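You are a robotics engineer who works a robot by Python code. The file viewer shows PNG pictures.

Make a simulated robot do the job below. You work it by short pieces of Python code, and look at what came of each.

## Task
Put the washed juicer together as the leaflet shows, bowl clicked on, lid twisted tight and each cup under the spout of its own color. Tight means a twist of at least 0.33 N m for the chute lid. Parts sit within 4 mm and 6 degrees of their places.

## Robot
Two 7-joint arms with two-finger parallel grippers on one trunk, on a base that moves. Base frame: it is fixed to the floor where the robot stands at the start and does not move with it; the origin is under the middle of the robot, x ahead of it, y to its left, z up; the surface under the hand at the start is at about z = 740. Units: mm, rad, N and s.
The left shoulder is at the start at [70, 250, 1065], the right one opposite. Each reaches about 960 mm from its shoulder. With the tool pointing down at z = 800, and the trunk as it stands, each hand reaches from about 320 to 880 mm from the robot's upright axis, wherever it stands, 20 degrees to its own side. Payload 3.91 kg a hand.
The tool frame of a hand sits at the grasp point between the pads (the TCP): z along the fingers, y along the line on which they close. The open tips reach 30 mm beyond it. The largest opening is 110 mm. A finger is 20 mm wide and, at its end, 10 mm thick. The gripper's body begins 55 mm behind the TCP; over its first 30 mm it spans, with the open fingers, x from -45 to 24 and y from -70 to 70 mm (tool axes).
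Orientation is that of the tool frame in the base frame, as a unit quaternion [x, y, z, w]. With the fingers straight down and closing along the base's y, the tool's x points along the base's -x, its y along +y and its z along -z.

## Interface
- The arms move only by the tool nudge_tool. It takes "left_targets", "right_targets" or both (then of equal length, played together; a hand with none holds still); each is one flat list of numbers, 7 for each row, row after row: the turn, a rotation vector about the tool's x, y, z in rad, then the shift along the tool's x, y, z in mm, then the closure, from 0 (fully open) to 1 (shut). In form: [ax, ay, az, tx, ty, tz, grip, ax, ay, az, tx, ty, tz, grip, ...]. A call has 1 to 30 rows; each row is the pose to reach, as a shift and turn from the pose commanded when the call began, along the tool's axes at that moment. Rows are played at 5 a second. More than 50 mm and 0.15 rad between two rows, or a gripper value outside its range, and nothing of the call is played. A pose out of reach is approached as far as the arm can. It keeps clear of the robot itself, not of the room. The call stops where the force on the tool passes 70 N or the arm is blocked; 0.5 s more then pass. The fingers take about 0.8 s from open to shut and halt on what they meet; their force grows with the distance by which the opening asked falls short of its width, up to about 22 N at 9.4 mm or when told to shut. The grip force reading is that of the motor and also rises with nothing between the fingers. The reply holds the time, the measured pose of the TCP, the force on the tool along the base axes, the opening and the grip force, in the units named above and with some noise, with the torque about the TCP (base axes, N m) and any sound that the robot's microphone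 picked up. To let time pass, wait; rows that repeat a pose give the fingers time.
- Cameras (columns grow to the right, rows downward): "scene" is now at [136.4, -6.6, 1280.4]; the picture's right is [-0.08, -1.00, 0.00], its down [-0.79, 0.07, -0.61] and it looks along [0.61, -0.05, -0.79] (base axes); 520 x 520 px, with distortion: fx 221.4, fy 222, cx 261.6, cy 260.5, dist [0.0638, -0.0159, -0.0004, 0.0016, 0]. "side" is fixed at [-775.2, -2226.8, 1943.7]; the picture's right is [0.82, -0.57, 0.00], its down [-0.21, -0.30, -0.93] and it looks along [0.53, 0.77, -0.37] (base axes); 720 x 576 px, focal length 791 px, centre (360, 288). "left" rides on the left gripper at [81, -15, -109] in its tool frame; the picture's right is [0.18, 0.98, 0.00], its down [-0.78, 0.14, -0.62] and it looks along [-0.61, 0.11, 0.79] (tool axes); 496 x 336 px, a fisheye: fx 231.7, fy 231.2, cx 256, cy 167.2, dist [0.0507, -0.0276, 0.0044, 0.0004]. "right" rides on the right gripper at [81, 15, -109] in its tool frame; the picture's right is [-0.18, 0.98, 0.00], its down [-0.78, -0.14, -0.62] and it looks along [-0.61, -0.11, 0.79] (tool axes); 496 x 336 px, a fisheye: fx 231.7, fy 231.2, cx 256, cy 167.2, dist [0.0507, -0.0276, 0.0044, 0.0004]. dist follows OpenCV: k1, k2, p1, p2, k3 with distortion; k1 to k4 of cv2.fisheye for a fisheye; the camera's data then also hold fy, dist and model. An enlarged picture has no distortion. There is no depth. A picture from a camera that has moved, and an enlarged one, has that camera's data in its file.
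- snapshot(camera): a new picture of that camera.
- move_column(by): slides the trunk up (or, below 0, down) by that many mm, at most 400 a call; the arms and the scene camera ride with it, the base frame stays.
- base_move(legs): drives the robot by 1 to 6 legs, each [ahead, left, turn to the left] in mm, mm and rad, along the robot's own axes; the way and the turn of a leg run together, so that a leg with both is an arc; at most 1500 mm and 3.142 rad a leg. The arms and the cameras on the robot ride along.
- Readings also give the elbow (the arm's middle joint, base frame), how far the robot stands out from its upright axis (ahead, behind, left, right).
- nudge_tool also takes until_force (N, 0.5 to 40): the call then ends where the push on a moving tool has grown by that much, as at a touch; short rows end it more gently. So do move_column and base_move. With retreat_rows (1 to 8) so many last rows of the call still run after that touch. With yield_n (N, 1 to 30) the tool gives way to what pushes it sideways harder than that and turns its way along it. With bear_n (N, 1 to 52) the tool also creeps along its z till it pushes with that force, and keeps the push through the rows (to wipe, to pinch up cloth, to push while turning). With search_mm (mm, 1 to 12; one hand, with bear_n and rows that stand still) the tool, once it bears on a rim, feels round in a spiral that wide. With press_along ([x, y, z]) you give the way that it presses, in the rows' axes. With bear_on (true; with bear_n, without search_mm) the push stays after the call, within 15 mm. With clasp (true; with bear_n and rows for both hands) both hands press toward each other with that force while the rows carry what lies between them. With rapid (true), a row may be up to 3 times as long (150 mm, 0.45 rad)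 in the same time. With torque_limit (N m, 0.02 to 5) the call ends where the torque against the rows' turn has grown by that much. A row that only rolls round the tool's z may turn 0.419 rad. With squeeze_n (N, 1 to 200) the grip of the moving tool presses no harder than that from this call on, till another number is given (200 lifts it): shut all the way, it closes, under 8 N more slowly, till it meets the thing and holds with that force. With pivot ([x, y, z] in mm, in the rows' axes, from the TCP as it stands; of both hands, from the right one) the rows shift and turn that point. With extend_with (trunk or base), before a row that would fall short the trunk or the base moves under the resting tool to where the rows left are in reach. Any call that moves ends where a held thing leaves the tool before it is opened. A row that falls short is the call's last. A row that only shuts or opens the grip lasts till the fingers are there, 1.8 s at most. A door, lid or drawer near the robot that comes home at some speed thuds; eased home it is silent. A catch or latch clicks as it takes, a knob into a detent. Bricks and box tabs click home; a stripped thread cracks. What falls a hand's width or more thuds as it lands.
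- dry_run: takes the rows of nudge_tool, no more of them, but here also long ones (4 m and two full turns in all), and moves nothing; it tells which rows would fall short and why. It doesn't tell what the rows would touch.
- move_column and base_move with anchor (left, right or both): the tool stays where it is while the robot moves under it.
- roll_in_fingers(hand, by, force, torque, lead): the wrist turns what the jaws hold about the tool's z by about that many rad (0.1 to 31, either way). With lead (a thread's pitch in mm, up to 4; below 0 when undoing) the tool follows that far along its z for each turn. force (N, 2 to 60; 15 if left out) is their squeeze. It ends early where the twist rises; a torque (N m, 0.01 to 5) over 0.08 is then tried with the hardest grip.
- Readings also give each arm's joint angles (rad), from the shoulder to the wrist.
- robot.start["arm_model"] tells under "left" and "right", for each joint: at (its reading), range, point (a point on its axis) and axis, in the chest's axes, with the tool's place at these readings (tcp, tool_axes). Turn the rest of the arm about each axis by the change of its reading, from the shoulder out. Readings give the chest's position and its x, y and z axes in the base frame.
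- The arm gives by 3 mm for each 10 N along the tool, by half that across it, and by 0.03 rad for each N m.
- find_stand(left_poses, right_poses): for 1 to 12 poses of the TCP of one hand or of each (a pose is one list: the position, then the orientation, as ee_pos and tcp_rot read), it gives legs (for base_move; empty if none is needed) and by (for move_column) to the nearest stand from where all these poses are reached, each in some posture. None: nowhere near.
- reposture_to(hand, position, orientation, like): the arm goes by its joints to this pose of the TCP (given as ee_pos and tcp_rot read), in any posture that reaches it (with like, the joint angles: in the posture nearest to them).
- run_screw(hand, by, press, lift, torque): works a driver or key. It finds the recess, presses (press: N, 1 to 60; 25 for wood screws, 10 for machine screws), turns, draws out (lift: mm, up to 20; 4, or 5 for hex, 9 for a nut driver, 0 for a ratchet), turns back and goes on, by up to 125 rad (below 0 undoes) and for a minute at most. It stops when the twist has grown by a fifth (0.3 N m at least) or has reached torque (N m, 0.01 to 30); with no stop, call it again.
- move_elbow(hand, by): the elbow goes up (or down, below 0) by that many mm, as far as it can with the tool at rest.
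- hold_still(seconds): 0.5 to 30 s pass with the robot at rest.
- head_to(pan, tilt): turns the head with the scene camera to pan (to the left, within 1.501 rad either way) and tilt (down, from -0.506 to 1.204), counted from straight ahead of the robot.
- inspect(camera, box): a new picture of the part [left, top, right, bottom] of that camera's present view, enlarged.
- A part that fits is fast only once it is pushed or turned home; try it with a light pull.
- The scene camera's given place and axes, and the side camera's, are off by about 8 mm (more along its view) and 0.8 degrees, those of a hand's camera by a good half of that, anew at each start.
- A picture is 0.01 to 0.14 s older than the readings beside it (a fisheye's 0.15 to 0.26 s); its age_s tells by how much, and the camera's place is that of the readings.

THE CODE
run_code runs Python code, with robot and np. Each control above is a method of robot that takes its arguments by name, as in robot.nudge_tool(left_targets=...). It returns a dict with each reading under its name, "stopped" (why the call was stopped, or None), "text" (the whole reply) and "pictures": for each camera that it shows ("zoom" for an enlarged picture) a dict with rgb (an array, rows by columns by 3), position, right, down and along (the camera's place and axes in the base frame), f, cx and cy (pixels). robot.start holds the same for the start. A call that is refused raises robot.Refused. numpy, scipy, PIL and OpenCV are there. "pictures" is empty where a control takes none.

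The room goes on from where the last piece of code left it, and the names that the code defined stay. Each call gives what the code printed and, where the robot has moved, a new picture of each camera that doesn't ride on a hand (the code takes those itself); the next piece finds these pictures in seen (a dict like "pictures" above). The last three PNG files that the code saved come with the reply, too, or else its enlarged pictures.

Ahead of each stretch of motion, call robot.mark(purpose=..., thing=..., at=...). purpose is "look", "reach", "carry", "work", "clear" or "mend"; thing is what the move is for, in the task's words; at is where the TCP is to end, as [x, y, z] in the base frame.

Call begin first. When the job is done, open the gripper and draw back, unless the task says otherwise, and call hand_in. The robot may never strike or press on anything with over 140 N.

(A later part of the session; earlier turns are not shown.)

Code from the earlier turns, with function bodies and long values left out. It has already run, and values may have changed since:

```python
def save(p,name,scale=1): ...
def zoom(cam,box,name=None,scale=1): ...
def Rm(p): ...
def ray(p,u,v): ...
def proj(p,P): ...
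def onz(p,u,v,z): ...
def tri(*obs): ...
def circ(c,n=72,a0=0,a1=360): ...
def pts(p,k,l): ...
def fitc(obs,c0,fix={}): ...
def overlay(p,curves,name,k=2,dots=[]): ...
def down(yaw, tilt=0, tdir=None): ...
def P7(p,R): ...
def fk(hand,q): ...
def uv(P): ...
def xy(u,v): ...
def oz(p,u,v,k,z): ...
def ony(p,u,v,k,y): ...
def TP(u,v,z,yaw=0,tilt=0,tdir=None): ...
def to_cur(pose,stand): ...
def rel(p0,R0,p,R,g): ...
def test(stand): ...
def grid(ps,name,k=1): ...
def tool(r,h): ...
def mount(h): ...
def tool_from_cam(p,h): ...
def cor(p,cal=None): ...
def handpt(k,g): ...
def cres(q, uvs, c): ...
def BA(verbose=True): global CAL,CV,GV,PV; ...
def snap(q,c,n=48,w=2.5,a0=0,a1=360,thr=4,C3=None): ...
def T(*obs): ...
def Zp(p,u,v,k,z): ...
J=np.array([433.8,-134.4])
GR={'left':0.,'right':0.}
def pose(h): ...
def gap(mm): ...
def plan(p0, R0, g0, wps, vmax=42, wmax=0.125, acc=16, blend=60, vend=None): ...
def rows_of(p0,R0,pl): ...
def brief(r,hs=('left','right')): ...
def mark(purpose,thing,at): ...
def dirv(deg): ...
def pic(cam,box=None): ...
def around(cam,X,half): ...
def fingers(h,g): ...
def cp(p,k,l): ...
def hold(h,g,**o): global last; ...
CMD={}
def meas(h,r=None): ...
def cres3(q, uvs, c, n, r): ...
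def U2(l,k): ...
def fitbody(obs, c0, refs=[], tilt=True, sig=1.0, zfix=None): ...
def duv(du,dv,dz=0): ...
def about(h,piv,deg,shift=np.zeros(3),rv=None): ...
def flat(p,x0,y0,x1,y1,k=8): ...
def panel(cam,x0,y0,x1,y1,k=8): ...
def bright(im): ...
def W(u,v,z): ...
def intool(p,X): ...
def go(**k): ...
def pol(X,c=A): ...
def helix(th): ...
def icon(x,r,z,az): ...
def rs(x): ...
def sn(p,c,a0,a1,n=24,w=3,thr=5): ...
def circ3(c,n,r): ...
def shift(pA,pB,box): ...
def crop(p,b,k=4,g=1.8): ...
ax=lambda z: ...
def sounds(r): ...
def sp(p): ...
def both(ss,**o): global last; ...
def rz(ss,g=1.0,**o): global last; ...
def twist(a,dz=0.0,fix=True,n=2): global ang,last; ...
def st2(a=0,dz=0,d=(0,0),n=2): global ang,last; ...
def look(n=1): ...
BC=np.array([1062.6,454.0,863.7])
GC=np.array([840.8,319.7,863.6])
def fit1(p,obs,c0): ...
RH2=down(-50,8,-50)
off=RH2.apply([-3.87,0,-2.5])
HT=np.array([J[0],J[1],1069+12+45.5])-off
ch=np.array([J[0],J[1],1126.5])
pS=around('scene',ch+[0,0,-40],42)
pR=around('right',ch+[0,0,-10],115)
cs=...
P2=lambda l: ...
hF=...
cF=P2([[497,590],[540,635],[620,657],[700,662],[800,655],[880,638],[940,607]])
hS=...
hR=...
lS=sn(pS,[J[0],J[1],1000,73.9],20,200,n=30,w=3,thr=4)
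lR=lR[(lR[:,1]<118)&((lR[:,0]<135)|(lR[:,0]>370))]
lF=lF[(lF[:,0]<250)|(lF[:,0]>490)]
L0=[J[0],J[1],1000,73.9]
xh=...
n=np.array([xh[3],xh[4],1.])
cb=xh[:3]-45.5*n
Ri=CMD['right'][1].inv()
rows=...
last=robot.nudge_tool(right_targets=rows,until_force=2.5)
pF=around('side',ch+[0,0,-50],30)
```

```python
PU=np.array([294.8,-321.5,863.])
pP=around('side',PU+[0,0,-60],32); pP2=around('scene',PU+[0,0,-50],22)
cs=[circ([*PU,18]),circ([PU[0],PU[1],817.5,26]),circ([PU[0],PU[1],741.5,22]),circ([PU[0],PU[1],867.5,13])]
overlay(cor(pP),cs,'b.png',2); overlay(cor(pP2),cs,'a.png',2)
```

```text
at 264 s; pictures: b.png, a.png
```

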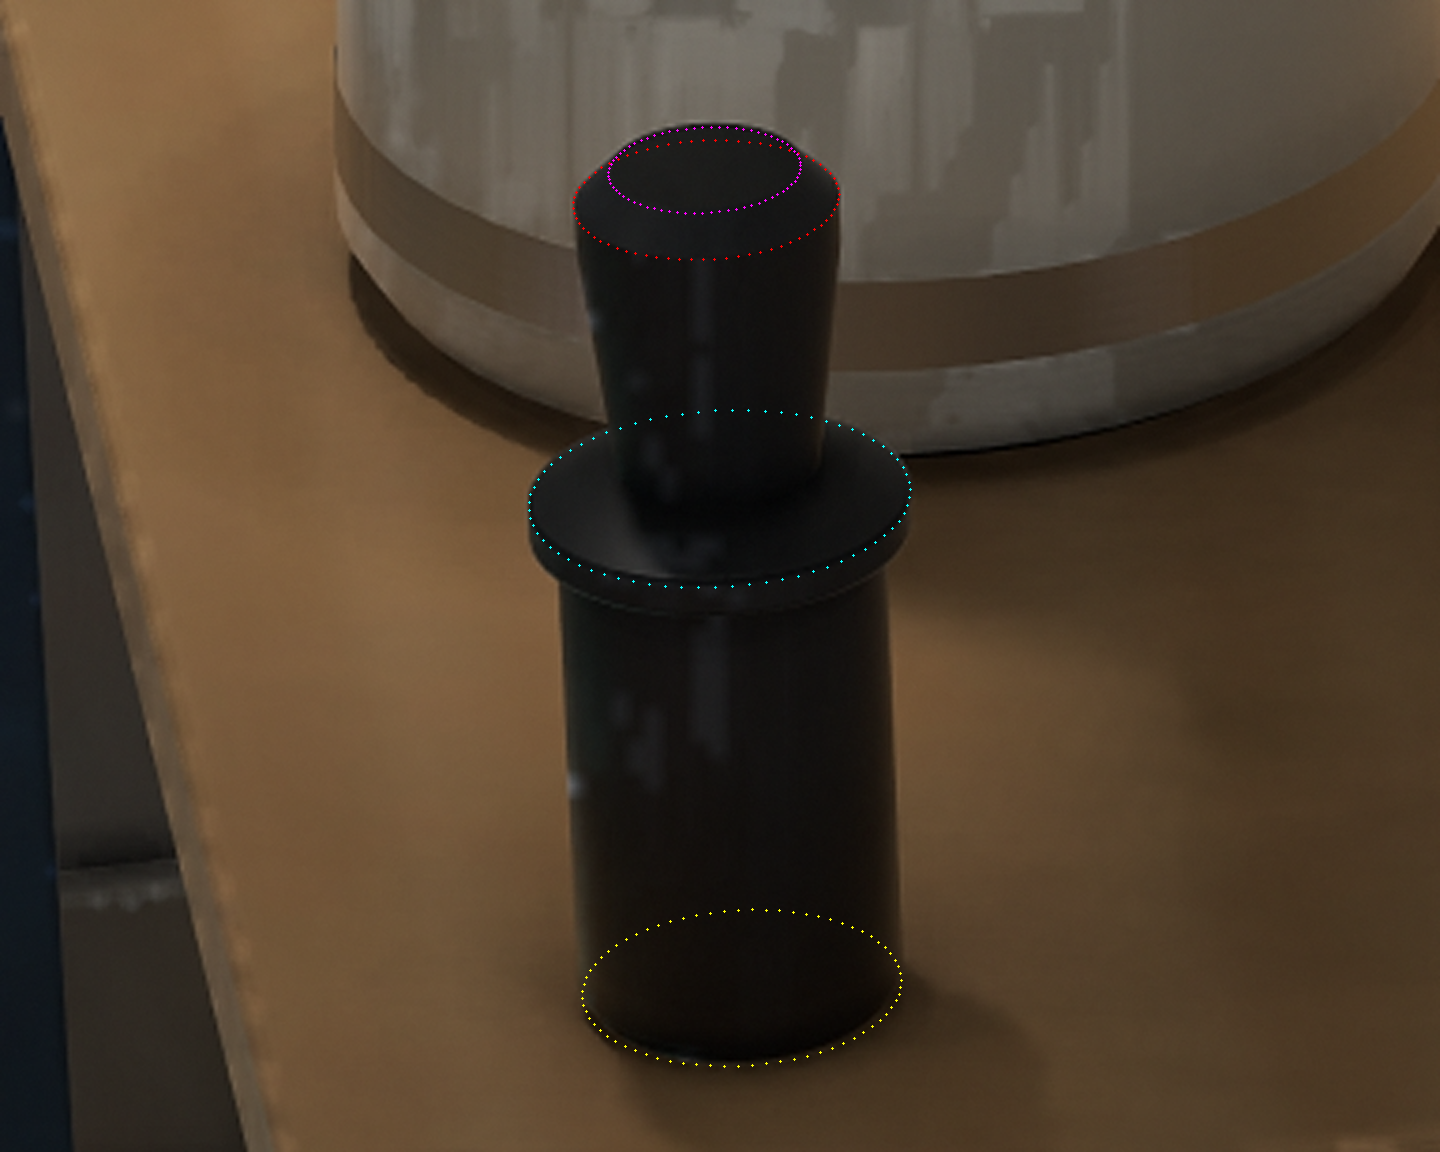

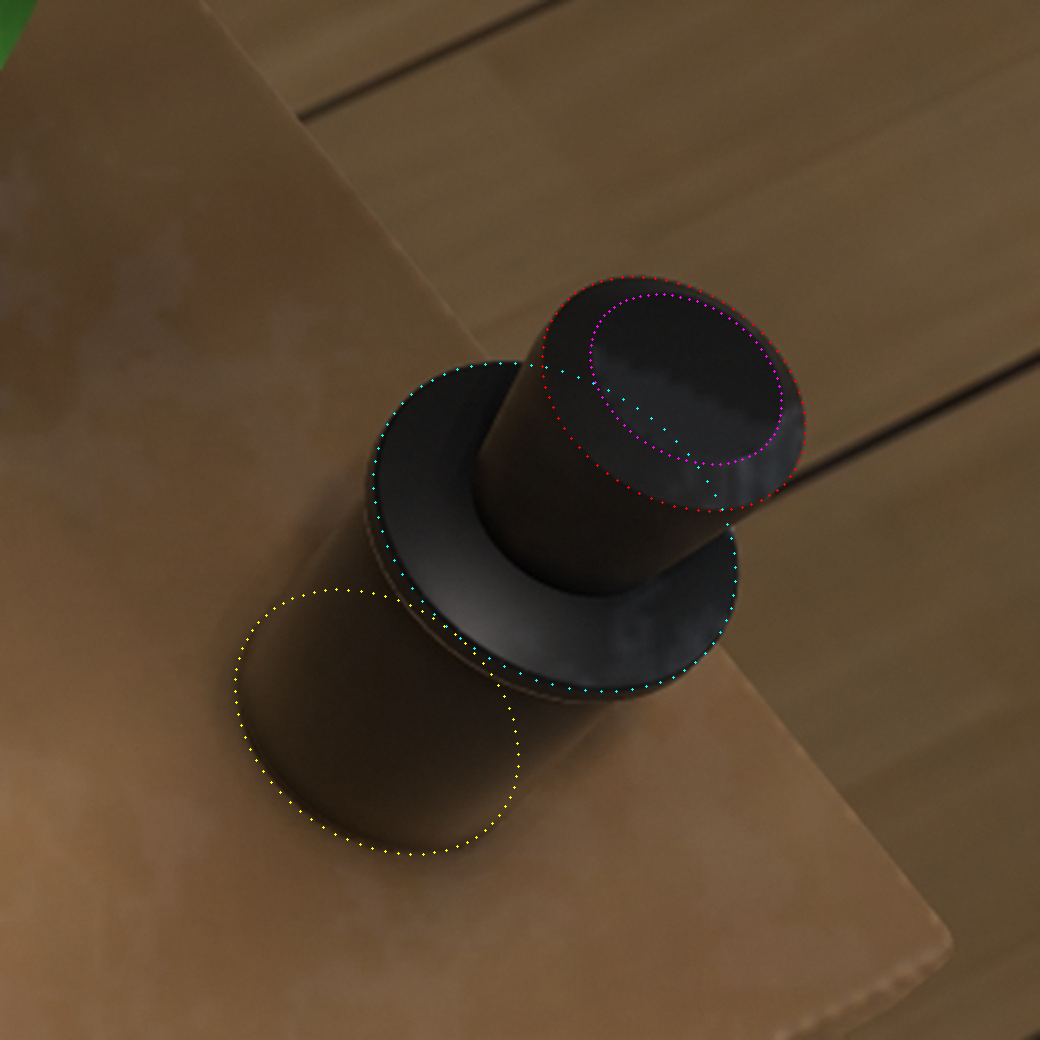

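```python
mark('clear','hopper',meas('right')[0])
last=robot.nudge_tool(right_targets=[0,0,0,0,0,0,gap(22),0,0,0,0,0,-1.5,gap(15)]); GR['right']=gap(15)
brief(last,['right']); print(look(1))
pF=around('side',ch+[0,0,-50],30)
overlay(cor(pF),[circ([J[0],J[1],1097,57.8]),circ([J[0],J[1],1051.5,30.8])],'b.png',2)
```

```text
right pos [432.8, -131.9, 1099.2] F [0.5, -0.5, 0.0] T [0.04, 0.0, 0.01] gap 15.1 gf 0.0 q [1.497, 0.866, -1.698, 2.386, -1.88, 1.496, -1.464] elbow [140.7, -358.9, 1327.2]
stopped: None | clock 265.4 | ["right joints allow a turn about the tool's z of: [4.712, -1.571]"]
[((-0.67, 0.45), 0.28)]
at 265 s; pictures: scene, side, b.png
```

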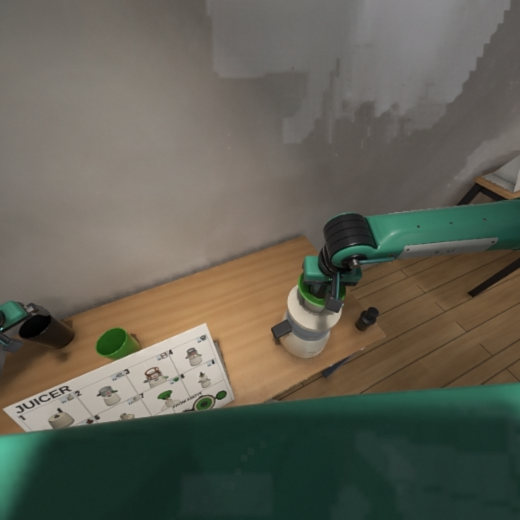

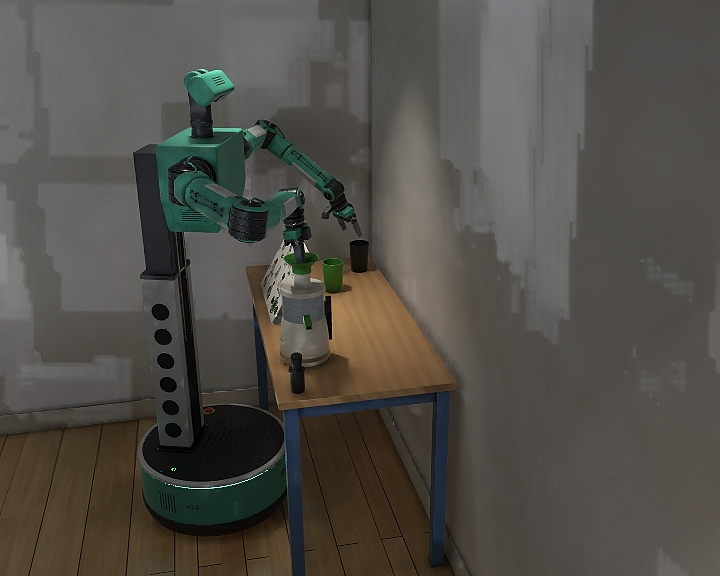

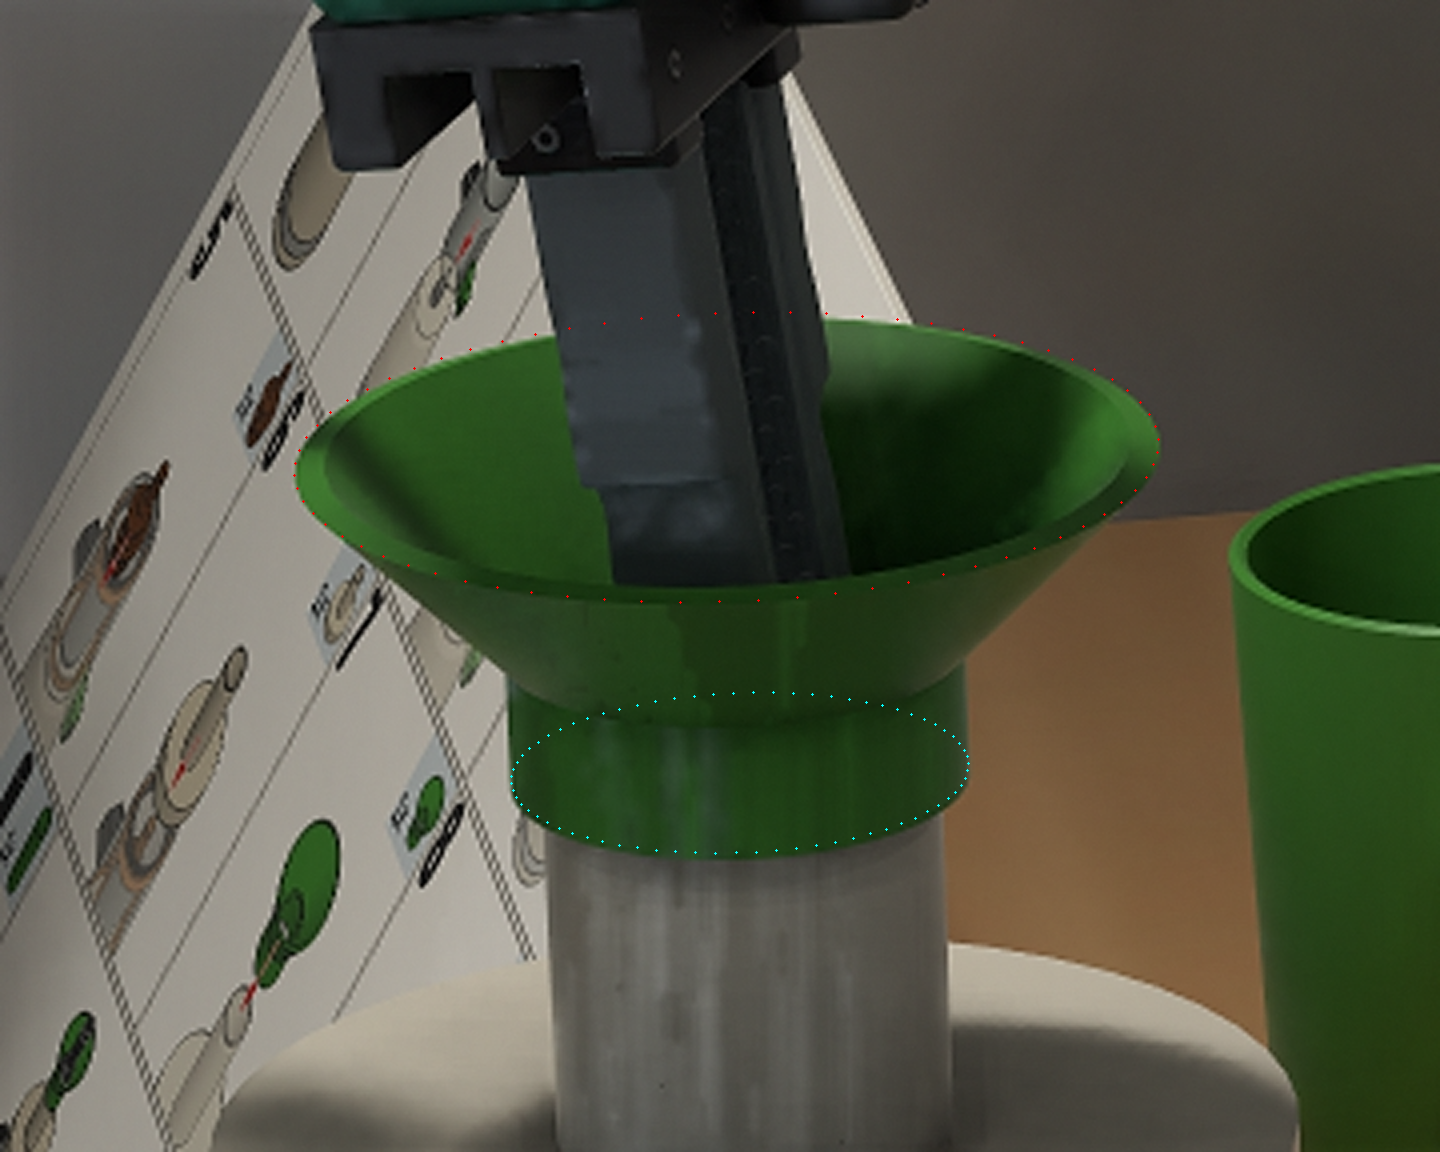

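```python
CMD['right']=meas('right'); t0=CMD['right'][0]
RP=down(-80); PG=np.array([294.8,-321.5,857.])
mark('reach','pusher',PG)
go(right=[(t0+[0,0,62],RH2,gap(15),22),(np.array([300,-312,1140.]),down(-72),gap(50),110),(PG+[0,0,60],RP,gap(58),30),(PG,RP,gap(56))])
pR=around('right',PU,80); overlay(cor(pR),[circ([*PU,18]),circ([PU[0],PU[1],818,26])],'c.png',1)
o=sn(pR,[*PU,18],0,360,n=40,w=8,thr=10); print(intool(pR,PU),look(1))
```

```text
right pos [294.3, -321.4, 856.3] F [0.1, 0.4, -0.7] T [0.01, -0.01, 0.01] gap 56.3 gf 0.0 q [1.122, 1.196, -1.883, 1.847, -2.0, 0.929, -1.658] elbow [-3.9, -325.3, 1271.9]
stopped: None | clock 269.1 | ["right joints allow a turn about the tool's z of: [4.712, -1.396]"]
right meas [ 293.58 -321.5   857.13] err [-1.22 -0.    0.13] [ 0.04 -0.33 -0.1 ]
[-0.23  1.95 -5.03] [((4.62, 4.58), 0.28)]
at 269 s; pictures: scene, side, c.png
```

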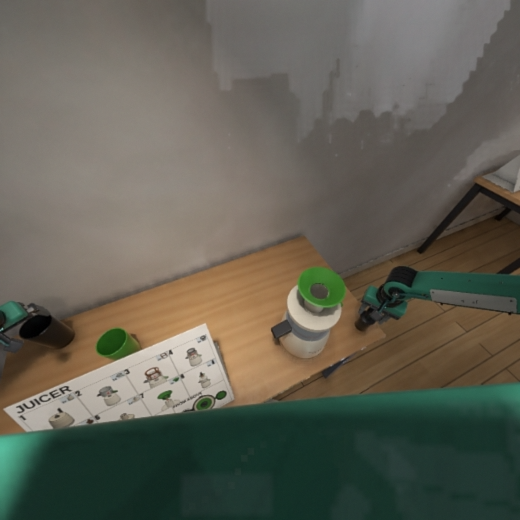

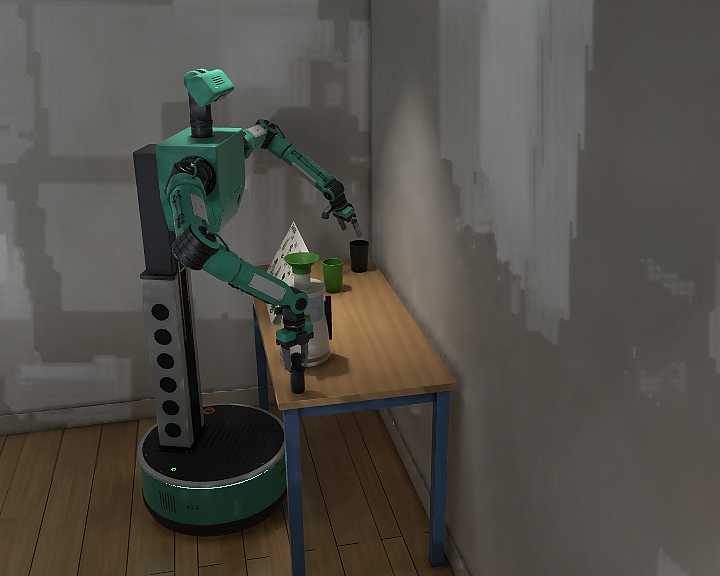

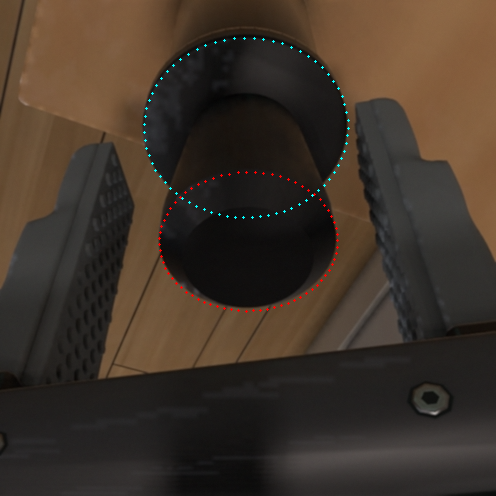

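```python
t0,R0=CMD['right']
go(right=[(t0+R0.apply([0,1.3,0]),R0,gap(44))],then={'right':1.0},opts=dict(squeeze_n=10))
ms=[pose('right') for _ in range(4)]; tg=np.mean([m[0] for m in ms],0); hP=tg[2]-740.5; print(tg,hP)
PT=np.array([J[0],J[1],1071+12+hP])
mark('carry','pusher',[J[0],J[1],1071-73.5+hP])
go(right=[(np.array([300,-315,1235.]),down(-76),1.0,110),(PT+[0,0,38],down(-70),1.0,26),(PT,down(-70),1.0)],pk=dict(vmax=38,acc=11))
pF=around('side',np.array([J[0],J[1],1135]),36); pS=around('scene',np.array([J[0],J[1],1110]),42); pR=around('right',np.array([J[0],J[1],1110]),80)
cs=[circ([J[0],J[1],1096.4,57.8]),circ([J[0],J[1],1071,23.2]),circ([J[0],J[1],1085,22.3]),circ([J[0],J[1],1160.5,26])]
overlay(cor(pF),cs,'b.png',2); overlay(cor(pS),cs,'a.png',2); overlay(cor(pR),cs,'c.png',2)
```

```text
right pos [295.8, -321.1, 857.0] F [0.2, -1.5, -0.1] T [0.02, 0.03, -0.02] gap 35.4 gf 5.4 q [1.122, 1.192, -1.881, 1.847, -2.002, 0.934, -1.655] elbow [-3.2, -327.2, 1274.5]
stopped: None | clock 270.6 | ["right joints allow a turn about the tool's z of: [4.712, -1.396]"]
right meas [ 295.25 -321.53  858.36] err [-0.41 -0.25  1.31] [-0.18 -0.14 -0.01]
[ 294.7  -321.96  859.73] 119.22605601695238
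right pos [435.3, -135.5, 1202.8] F [-0.3, -0.2, -0.4] T [0.04, -0.01, -0.03] gap 34.9 gf 8.8 q [1.677, 0.878, -1.548, 2.316, -1.454, 1.595, -1.213] elbow [138.0, -356.7, 1381.5]
stopped: None | clock 274.9 | ["right joints allow a turn about the tool's z of: [4.189, -1.745]"]
right meas [ 435.25 -134.98 1203.1 ] err [ 1.45 -0.58  0.88] [ 0.14 -0.17 -0.14]
at 275 s; pictures: scene, side, b.png, a.png, c.png
```

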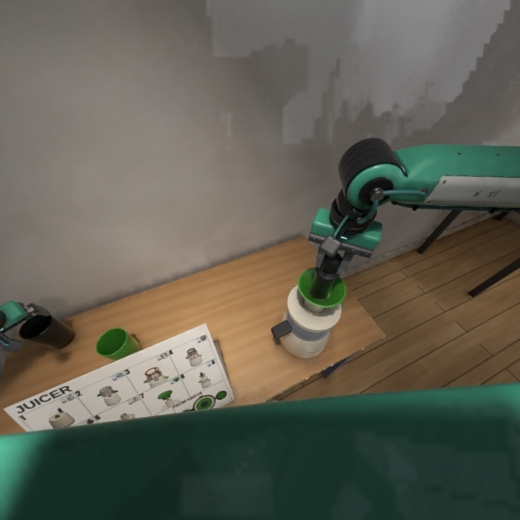

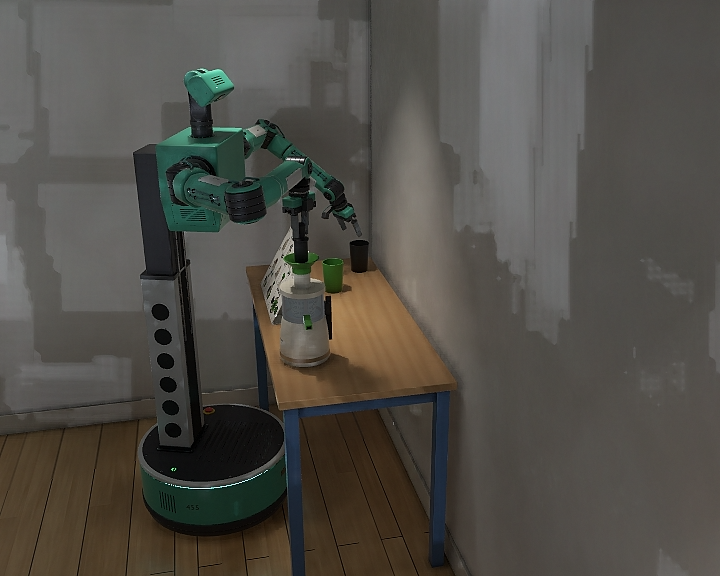

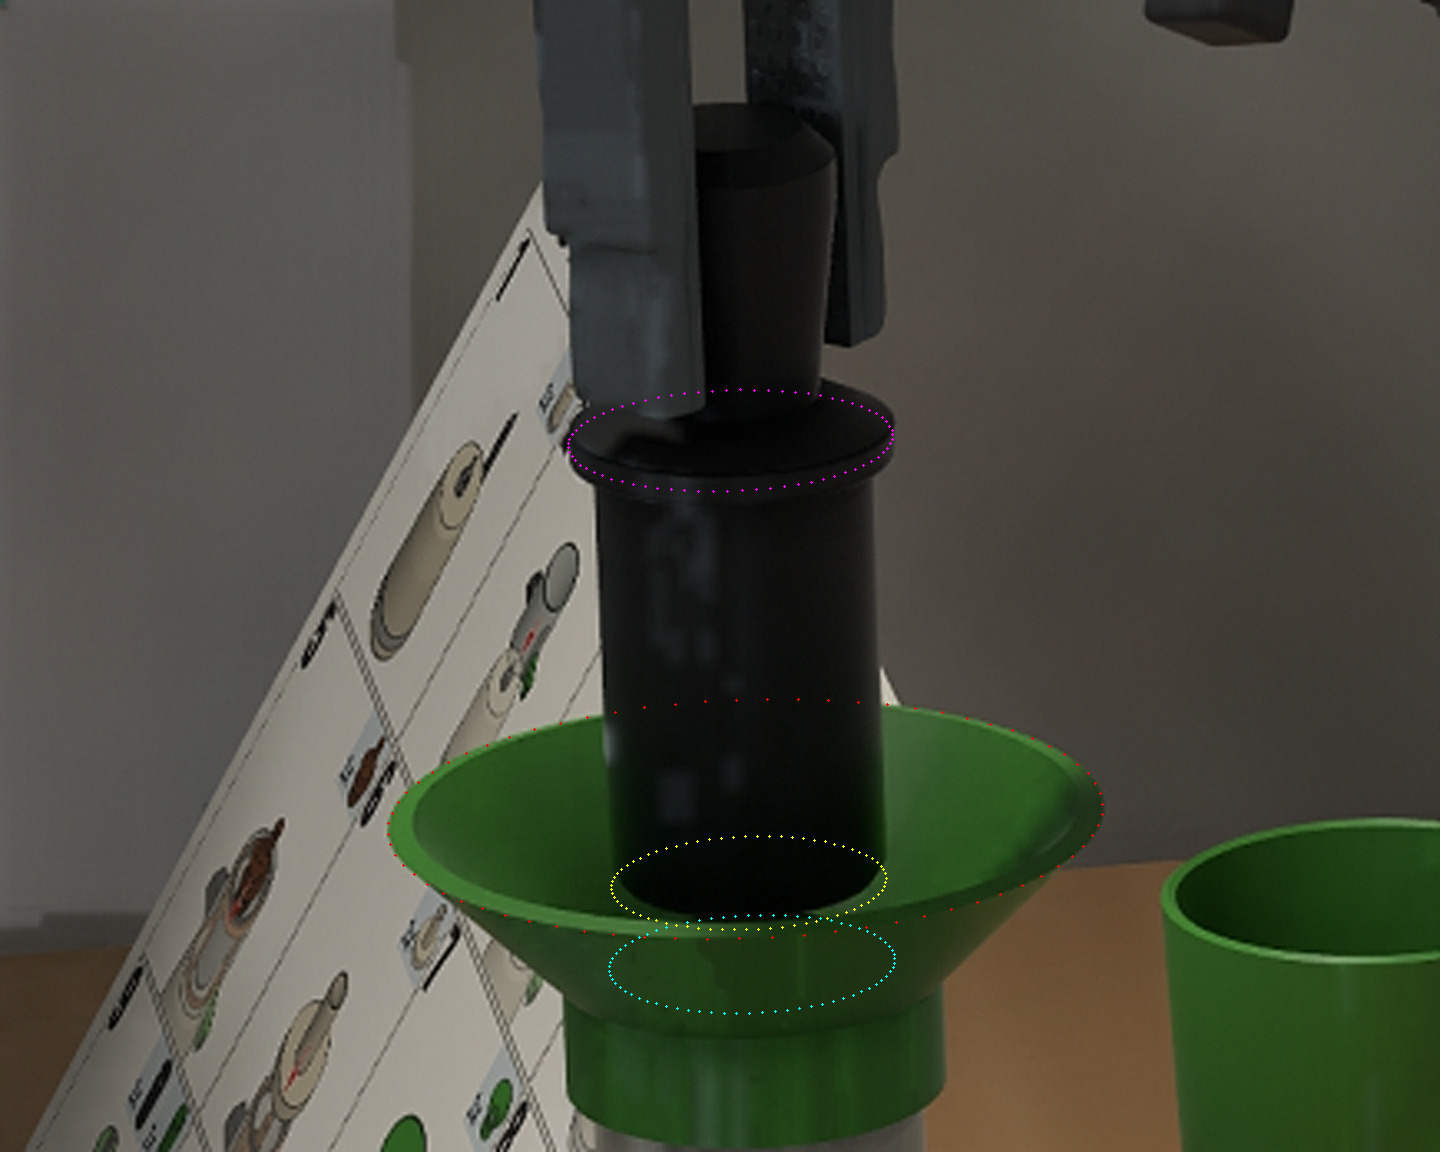

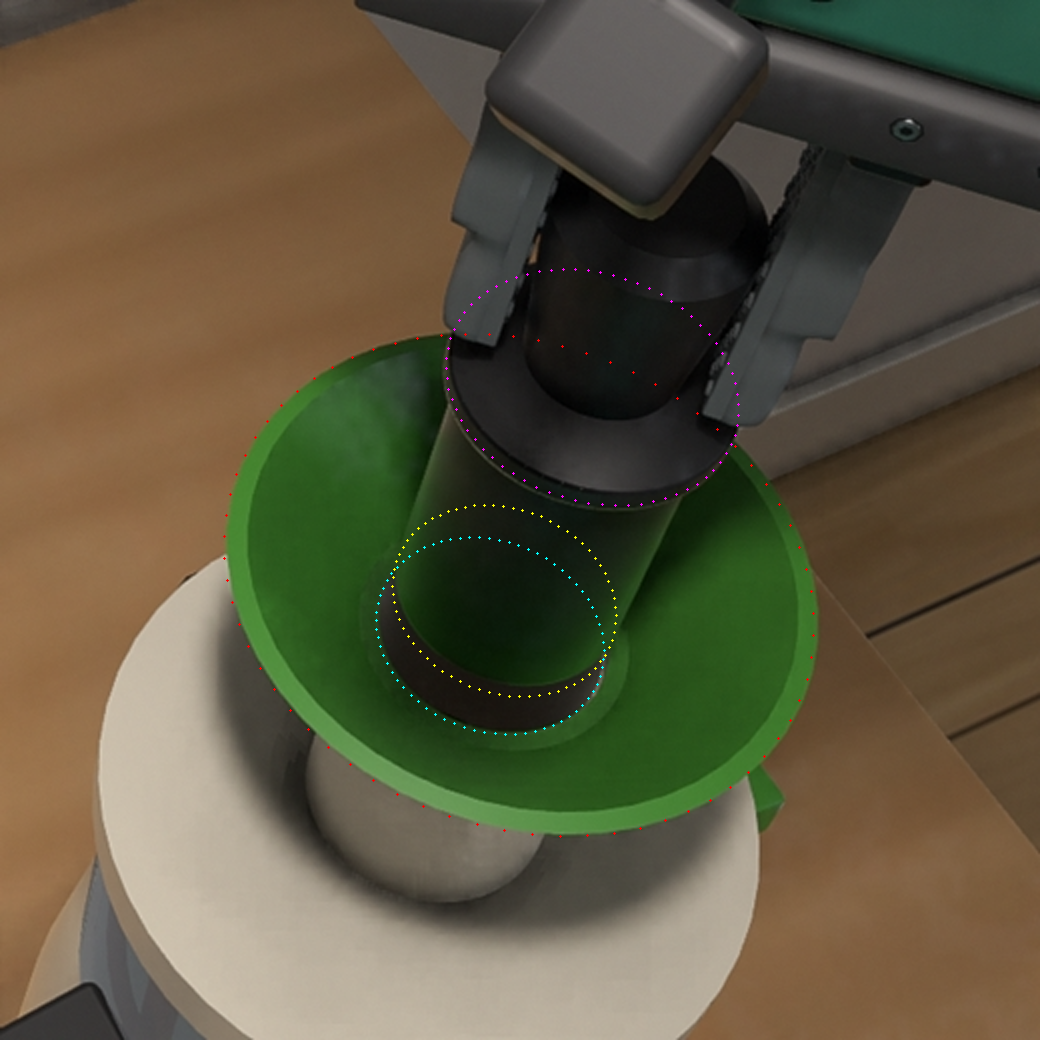

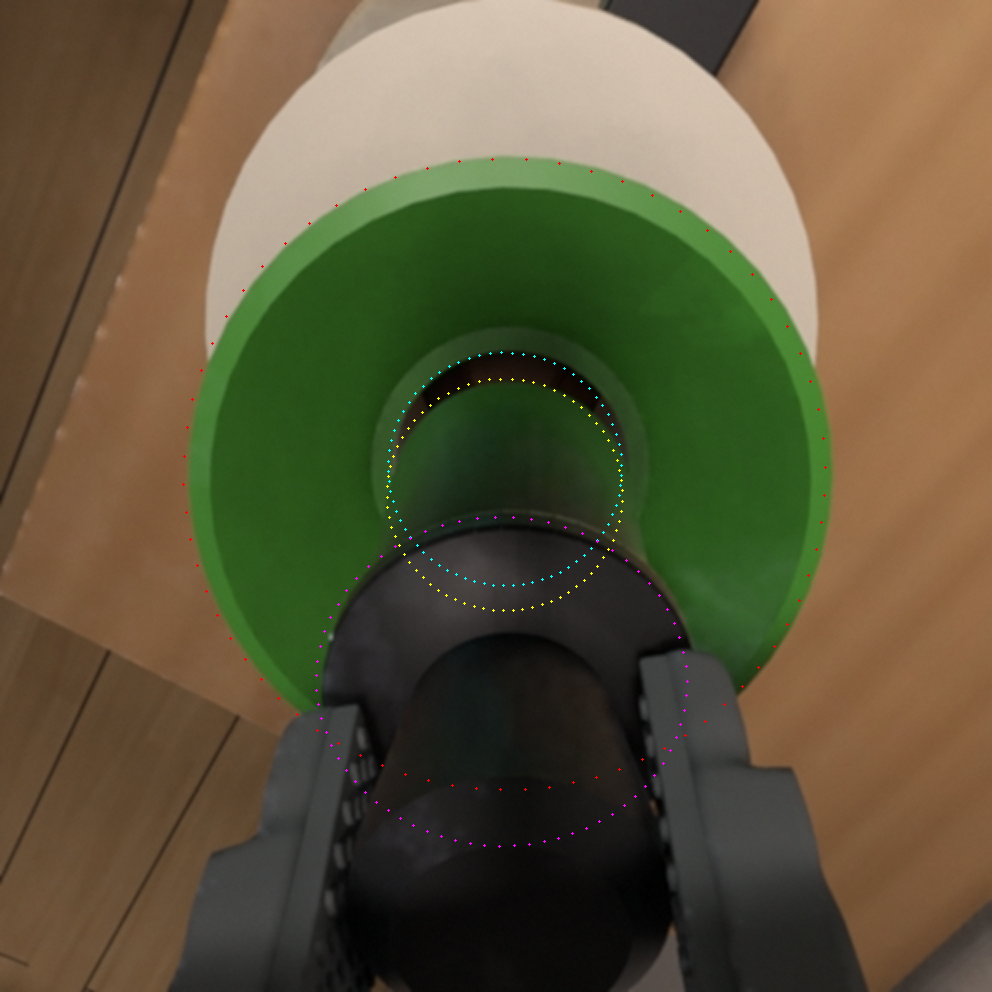

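```python
mark('carry','pusher',meas('right')[0]-[0,0,88])
Ri=CMD['right'][1].inv(); rows=[]
ss=[3,7.5,11,13.5,16,19,23]+list(np.arange(28,79,5))+[82,84.5,86,87.5,89]
for s in ss: rows+=[0,0,0,*[float(x) for x in Ri.apply([0,0,-s])],1.0]
last=robot.nudge_tool(right_targets=rows,until_force=2.5)
brief(last,['right']); print(look(1),meas('right')[0])
pF=around('side',np.array([J[0],J[1],1100]),30); pR=around('right',np.array([J[0],J[1],1090]),100)
cs=[circ([J[0],J[1],1096.4,57.8]),circ([J[0],J[1],1075,26]),circ([J[0],J[1],1120,18])]
overlay(cor(pF),cs,'b.png',2); overlay(cor(pR),cs,'c.png',2)
```

```text
right pos [434.2, -135.0, 1116.0] F [-0.4, 0.5, -0.6] T [0.02, 0.0, 0.02] gap 34.9 gf 8.6 q [1.55, 0.876, -1.67, 2.318, -1.663, 1.491, -1.208] elbow [138.8, -357.3, 1337.0]
stopped: stopped in row 22 (right hand): the force on the tool changed by as much as was asked; the commanded pose now lies on the row's line, as far along as the tool got | clock 279.8 | ["right joints allow a turn about the tool's z of: [4.189, -1.745]", "stopped in row 22 (right hand): the force on the tool changed by as much as was asked; the commanded pose now lies on the row's line, as far along as the tool got"]
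[((-0.69, 0.46), 0.28)] [ 434.1  -134.97 1116.06]
at 280 s; pictures: scene, side, b.png, c.png
```

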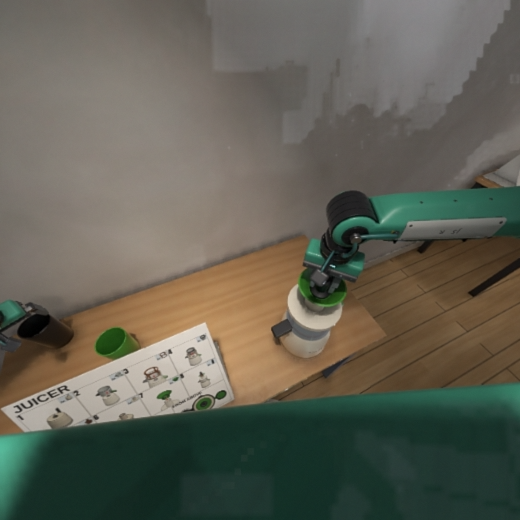

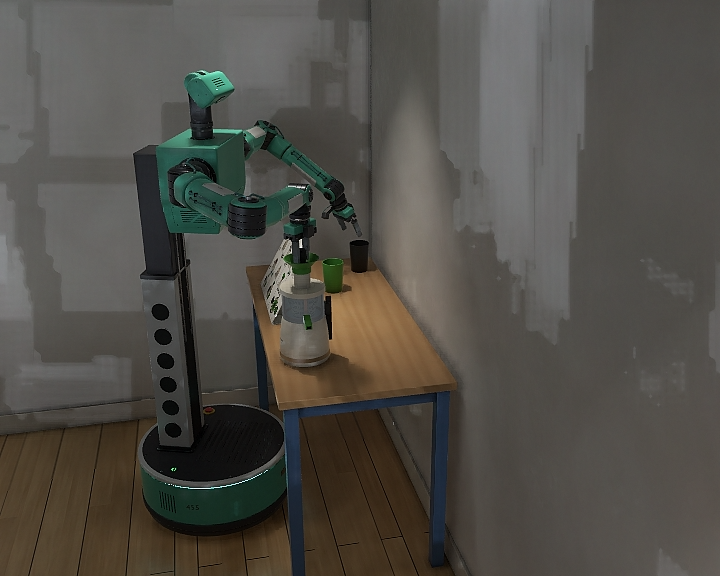

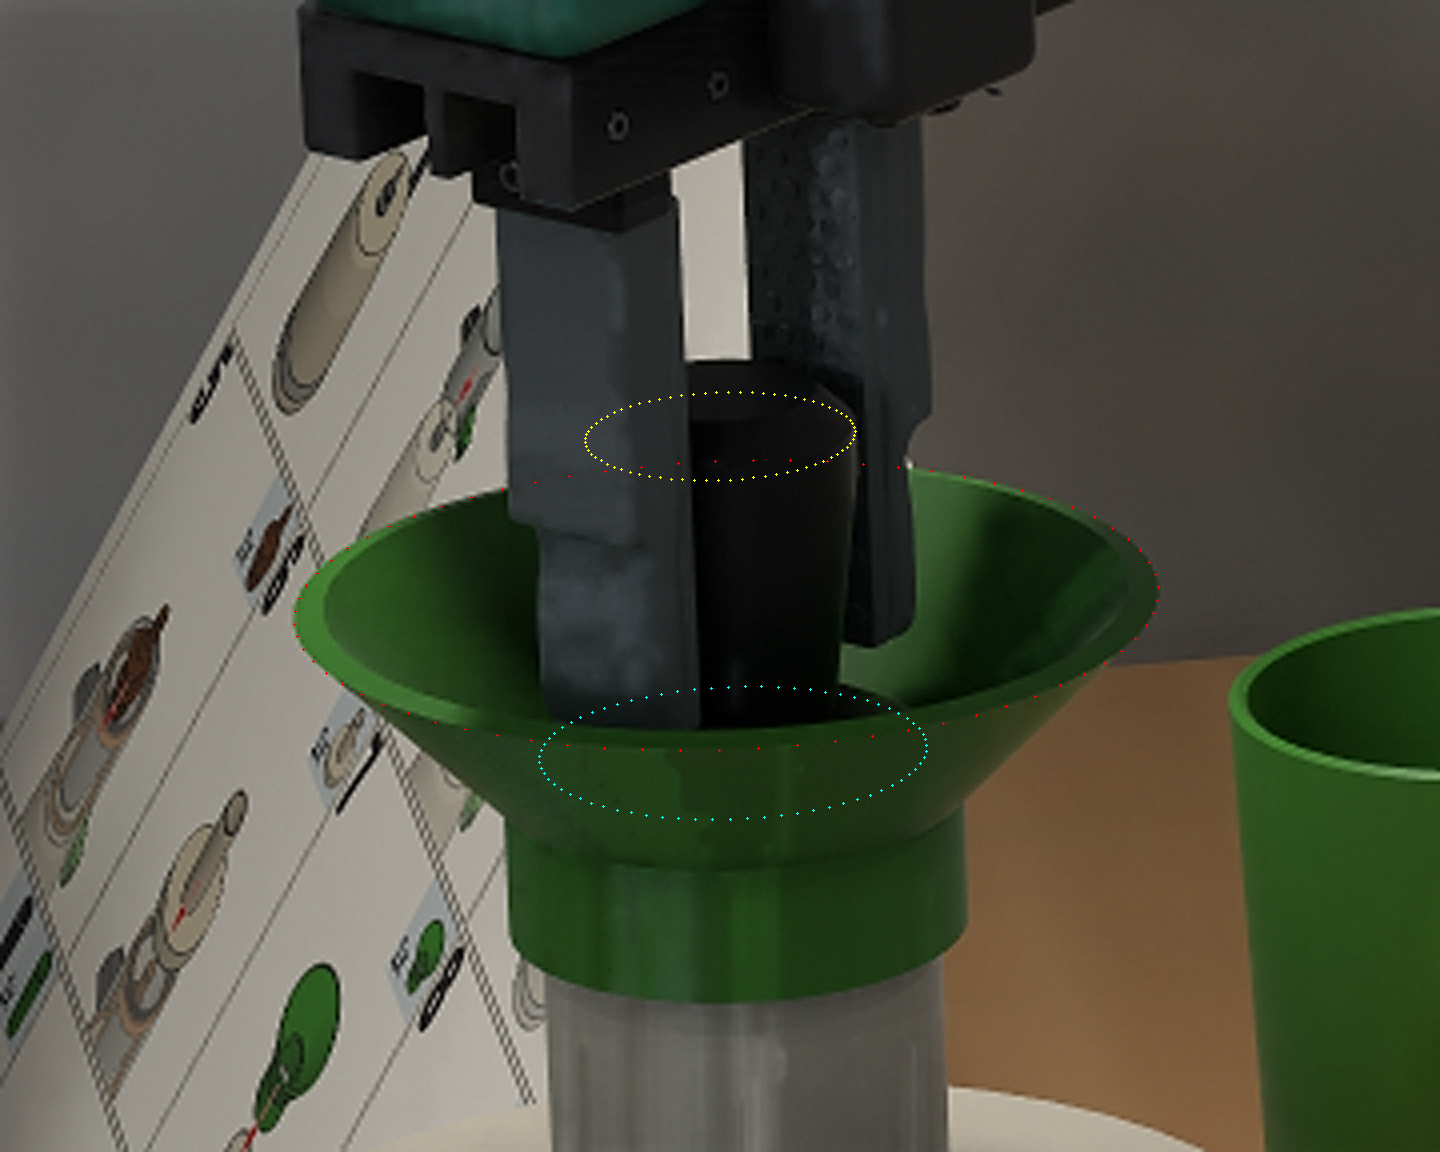

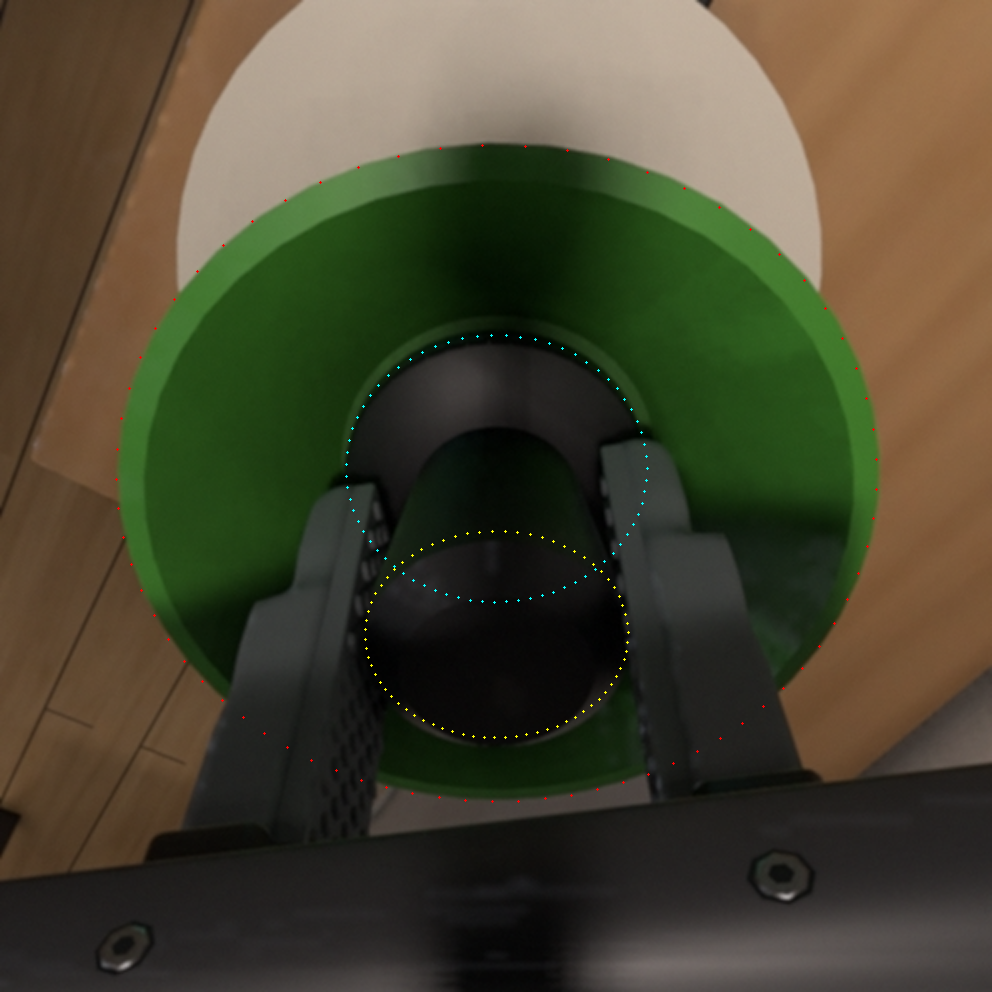

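```python
p4=around('left',BC,90); o=sn(p4,[*(BC+[0,4,0]),42.5],0,360,n=48,w=8,thr=8); cB,e=fit1(p4,[(o,0,42.5)],BC); print(cB,e)
o=sn(p4,[*cB,42.5],0,360,n=48,w=2.5,thr=5); cB,e=fit1(p4,[(o,0,42.5)],cB); print(cB,e); overlay(cor(p4),[circ([*cB,42.5])],'d.png',1)
mark('clear','pusher',meas('right')[0]+[0,0,100])
last=robot.nudge_tool(right_targets=[0,0,0,0,0,0,gap(33),0,0,0,0,0,0,gap(38),0,0,0,0,0,0,gap(46)],squeeze_n=200); GR['right']=gap(46)
brief(last,['right'])
last=robot.move_column(by=100); brief(last); print(look(1))
for h in ('left','right'): CMD[h]=meas(h)
pF=around('side',np.array([J[0],J[1],1100]),30); overlay(cor(pF),cs,'b.png',1)
```

```text
[1072.31  453.51  855.88] 1.4
[1072.26  453.39  856.31] 0.79
right pos [433.8, -134.6, 1115.6] F [-0.6, 0.2, 0.8] T [0.02, -0.02, 0.0] gap 46.2 gf 0.1 q [1.55, 0.874, -1.672, 2.318, -1.663, 1.492, -1.206] elbow [138.8, -357.3, 1337.0]
stopped: None | clock 281.0 | ["right joints allow a turn about the tool's z of: [4.189, -1.745]"]
left pos [1021.2, 454.9, 1043.4] F [0.3, -1.3, 0.4] T [-0.02, 0.01, -0.01] gap 106.8 gf 0.0 q [0.972, 1.562, -1.593, 1.759, 0.915, -0.784, 1.316] elbow [752.8, 695.0, 1433.3]
right pos [434.1, -134.7, 1214.6] F [0.3, 0.0, -0.9] T [0.02, 0.03, -0.02] gap 46.2 gf 0.0 q [1.536, 0.874, -1.662, 2.318, -1.67, 1.497, -1.206] elbow [141.1, -359.4, 1434.9]
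stopped: None | clock 282.8 | []
[((-0.67, 0.45), 0.28)]
at 283 s; pictures: scene, side, d.png, b.png
```

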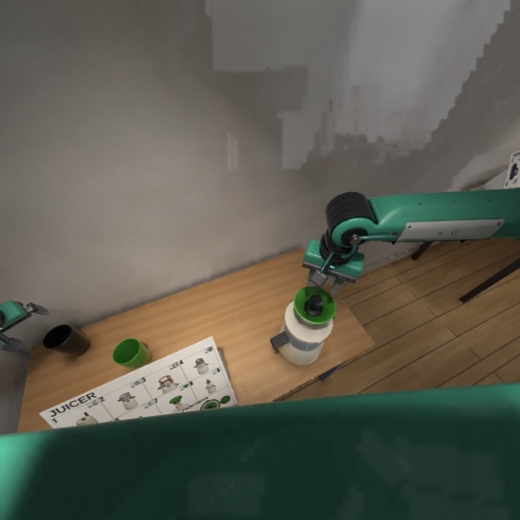

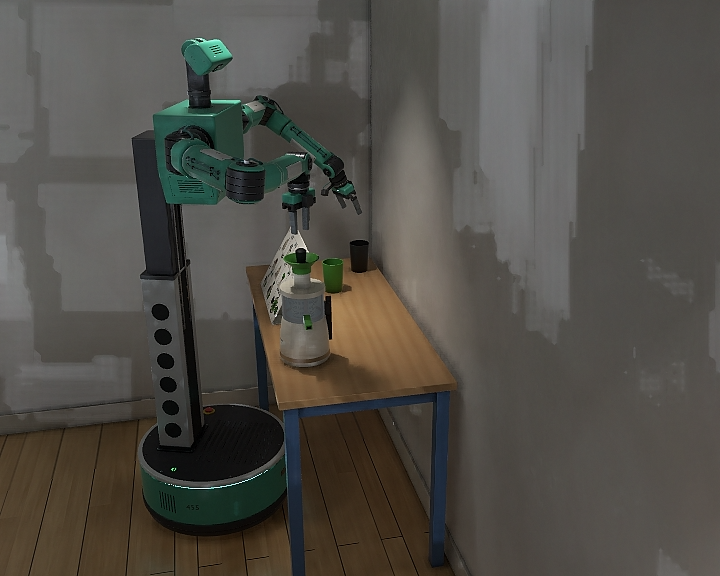

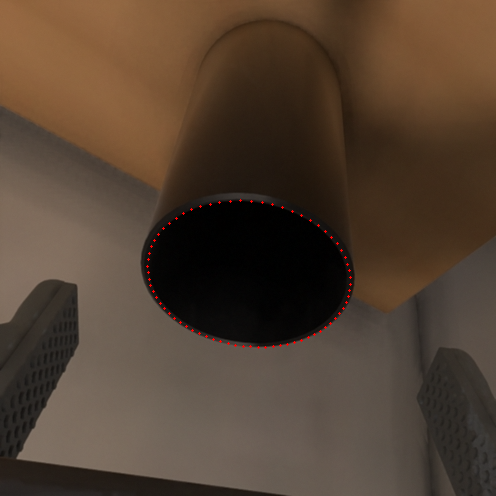

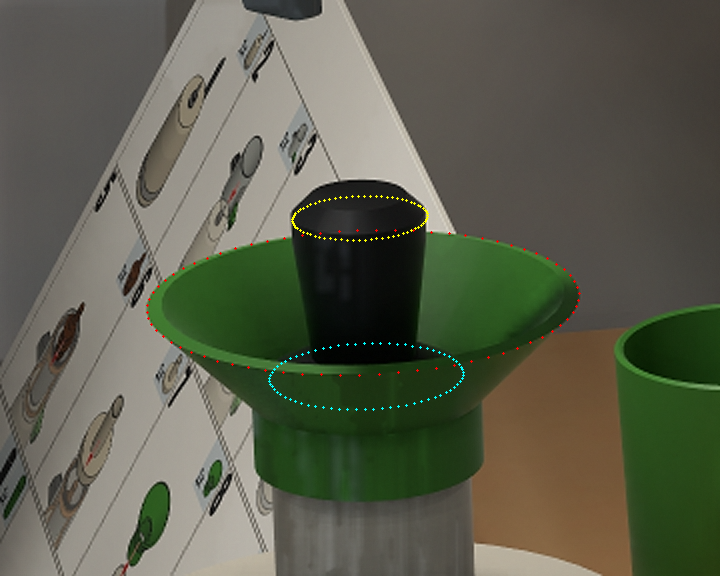

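```python
pa=around('scene',BC+[0,0,-20],30); pb=around('side',BC+[0,0,-30],24); pc=around('left',BC,70)
overlay(cor(pa),[circ([*BC,42.5])],'a.png',1); overlay(cor(pb),[circ([*BC,42.5])],'b.png',1); overlay(cor(pc),[circ([*BC,42.5])],'d.png',1)
pg=around('scene',GC+[0,0,-20],30); pgb=around('side',GC+[0,0,-30],24)
xg=fitbody([(pg,sn(pg,[*GC,42.8],-40,100,n=24,w=4,thr=5),0,42.8),(pgb,sn(pgb,[*GC,42.8],-20,130,n=24,w=3,thr=4),0,42.8)],GC.copy(),tilt=False)
RgC=down(45-180,35,45); zg=RgC.apply([0,0,1]); GCG=GC+[0,0,-4]
wr=[(W(170,60,1215),down(-95,10,20),gap(70),120),(W(215,380,1130),down(-125,30,42),gap(100),100),(GCG-zg*95,RgC,gap(108))]
go(right=wr+[(GCG,RgC,gap(108))],dry=True)
```

```text
centre [840.84 319.97 863.63] uv [200.67 576.08] lean deg x,y [-0. -0.] cam shifts [ 0.23 -0.06  0.13 -0.23  0.06 -0.13] rms 0.28
DRY 22 rows: right hand would fall short: row 18, 19, 20, 21, 22 (row 18: the arm would meet the robot's body; short by 8.0 mm and 0.0 rad; no clear posture reaches the last pose from here; it does with the base 71.0 mm ahead and 71.0 to the left and the trunk moved by -150.0; with extend_with the robot looks for a place from which the rows are in reach)
at 283 s; pictures: scene, side, a.png, b.png, d.png
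```

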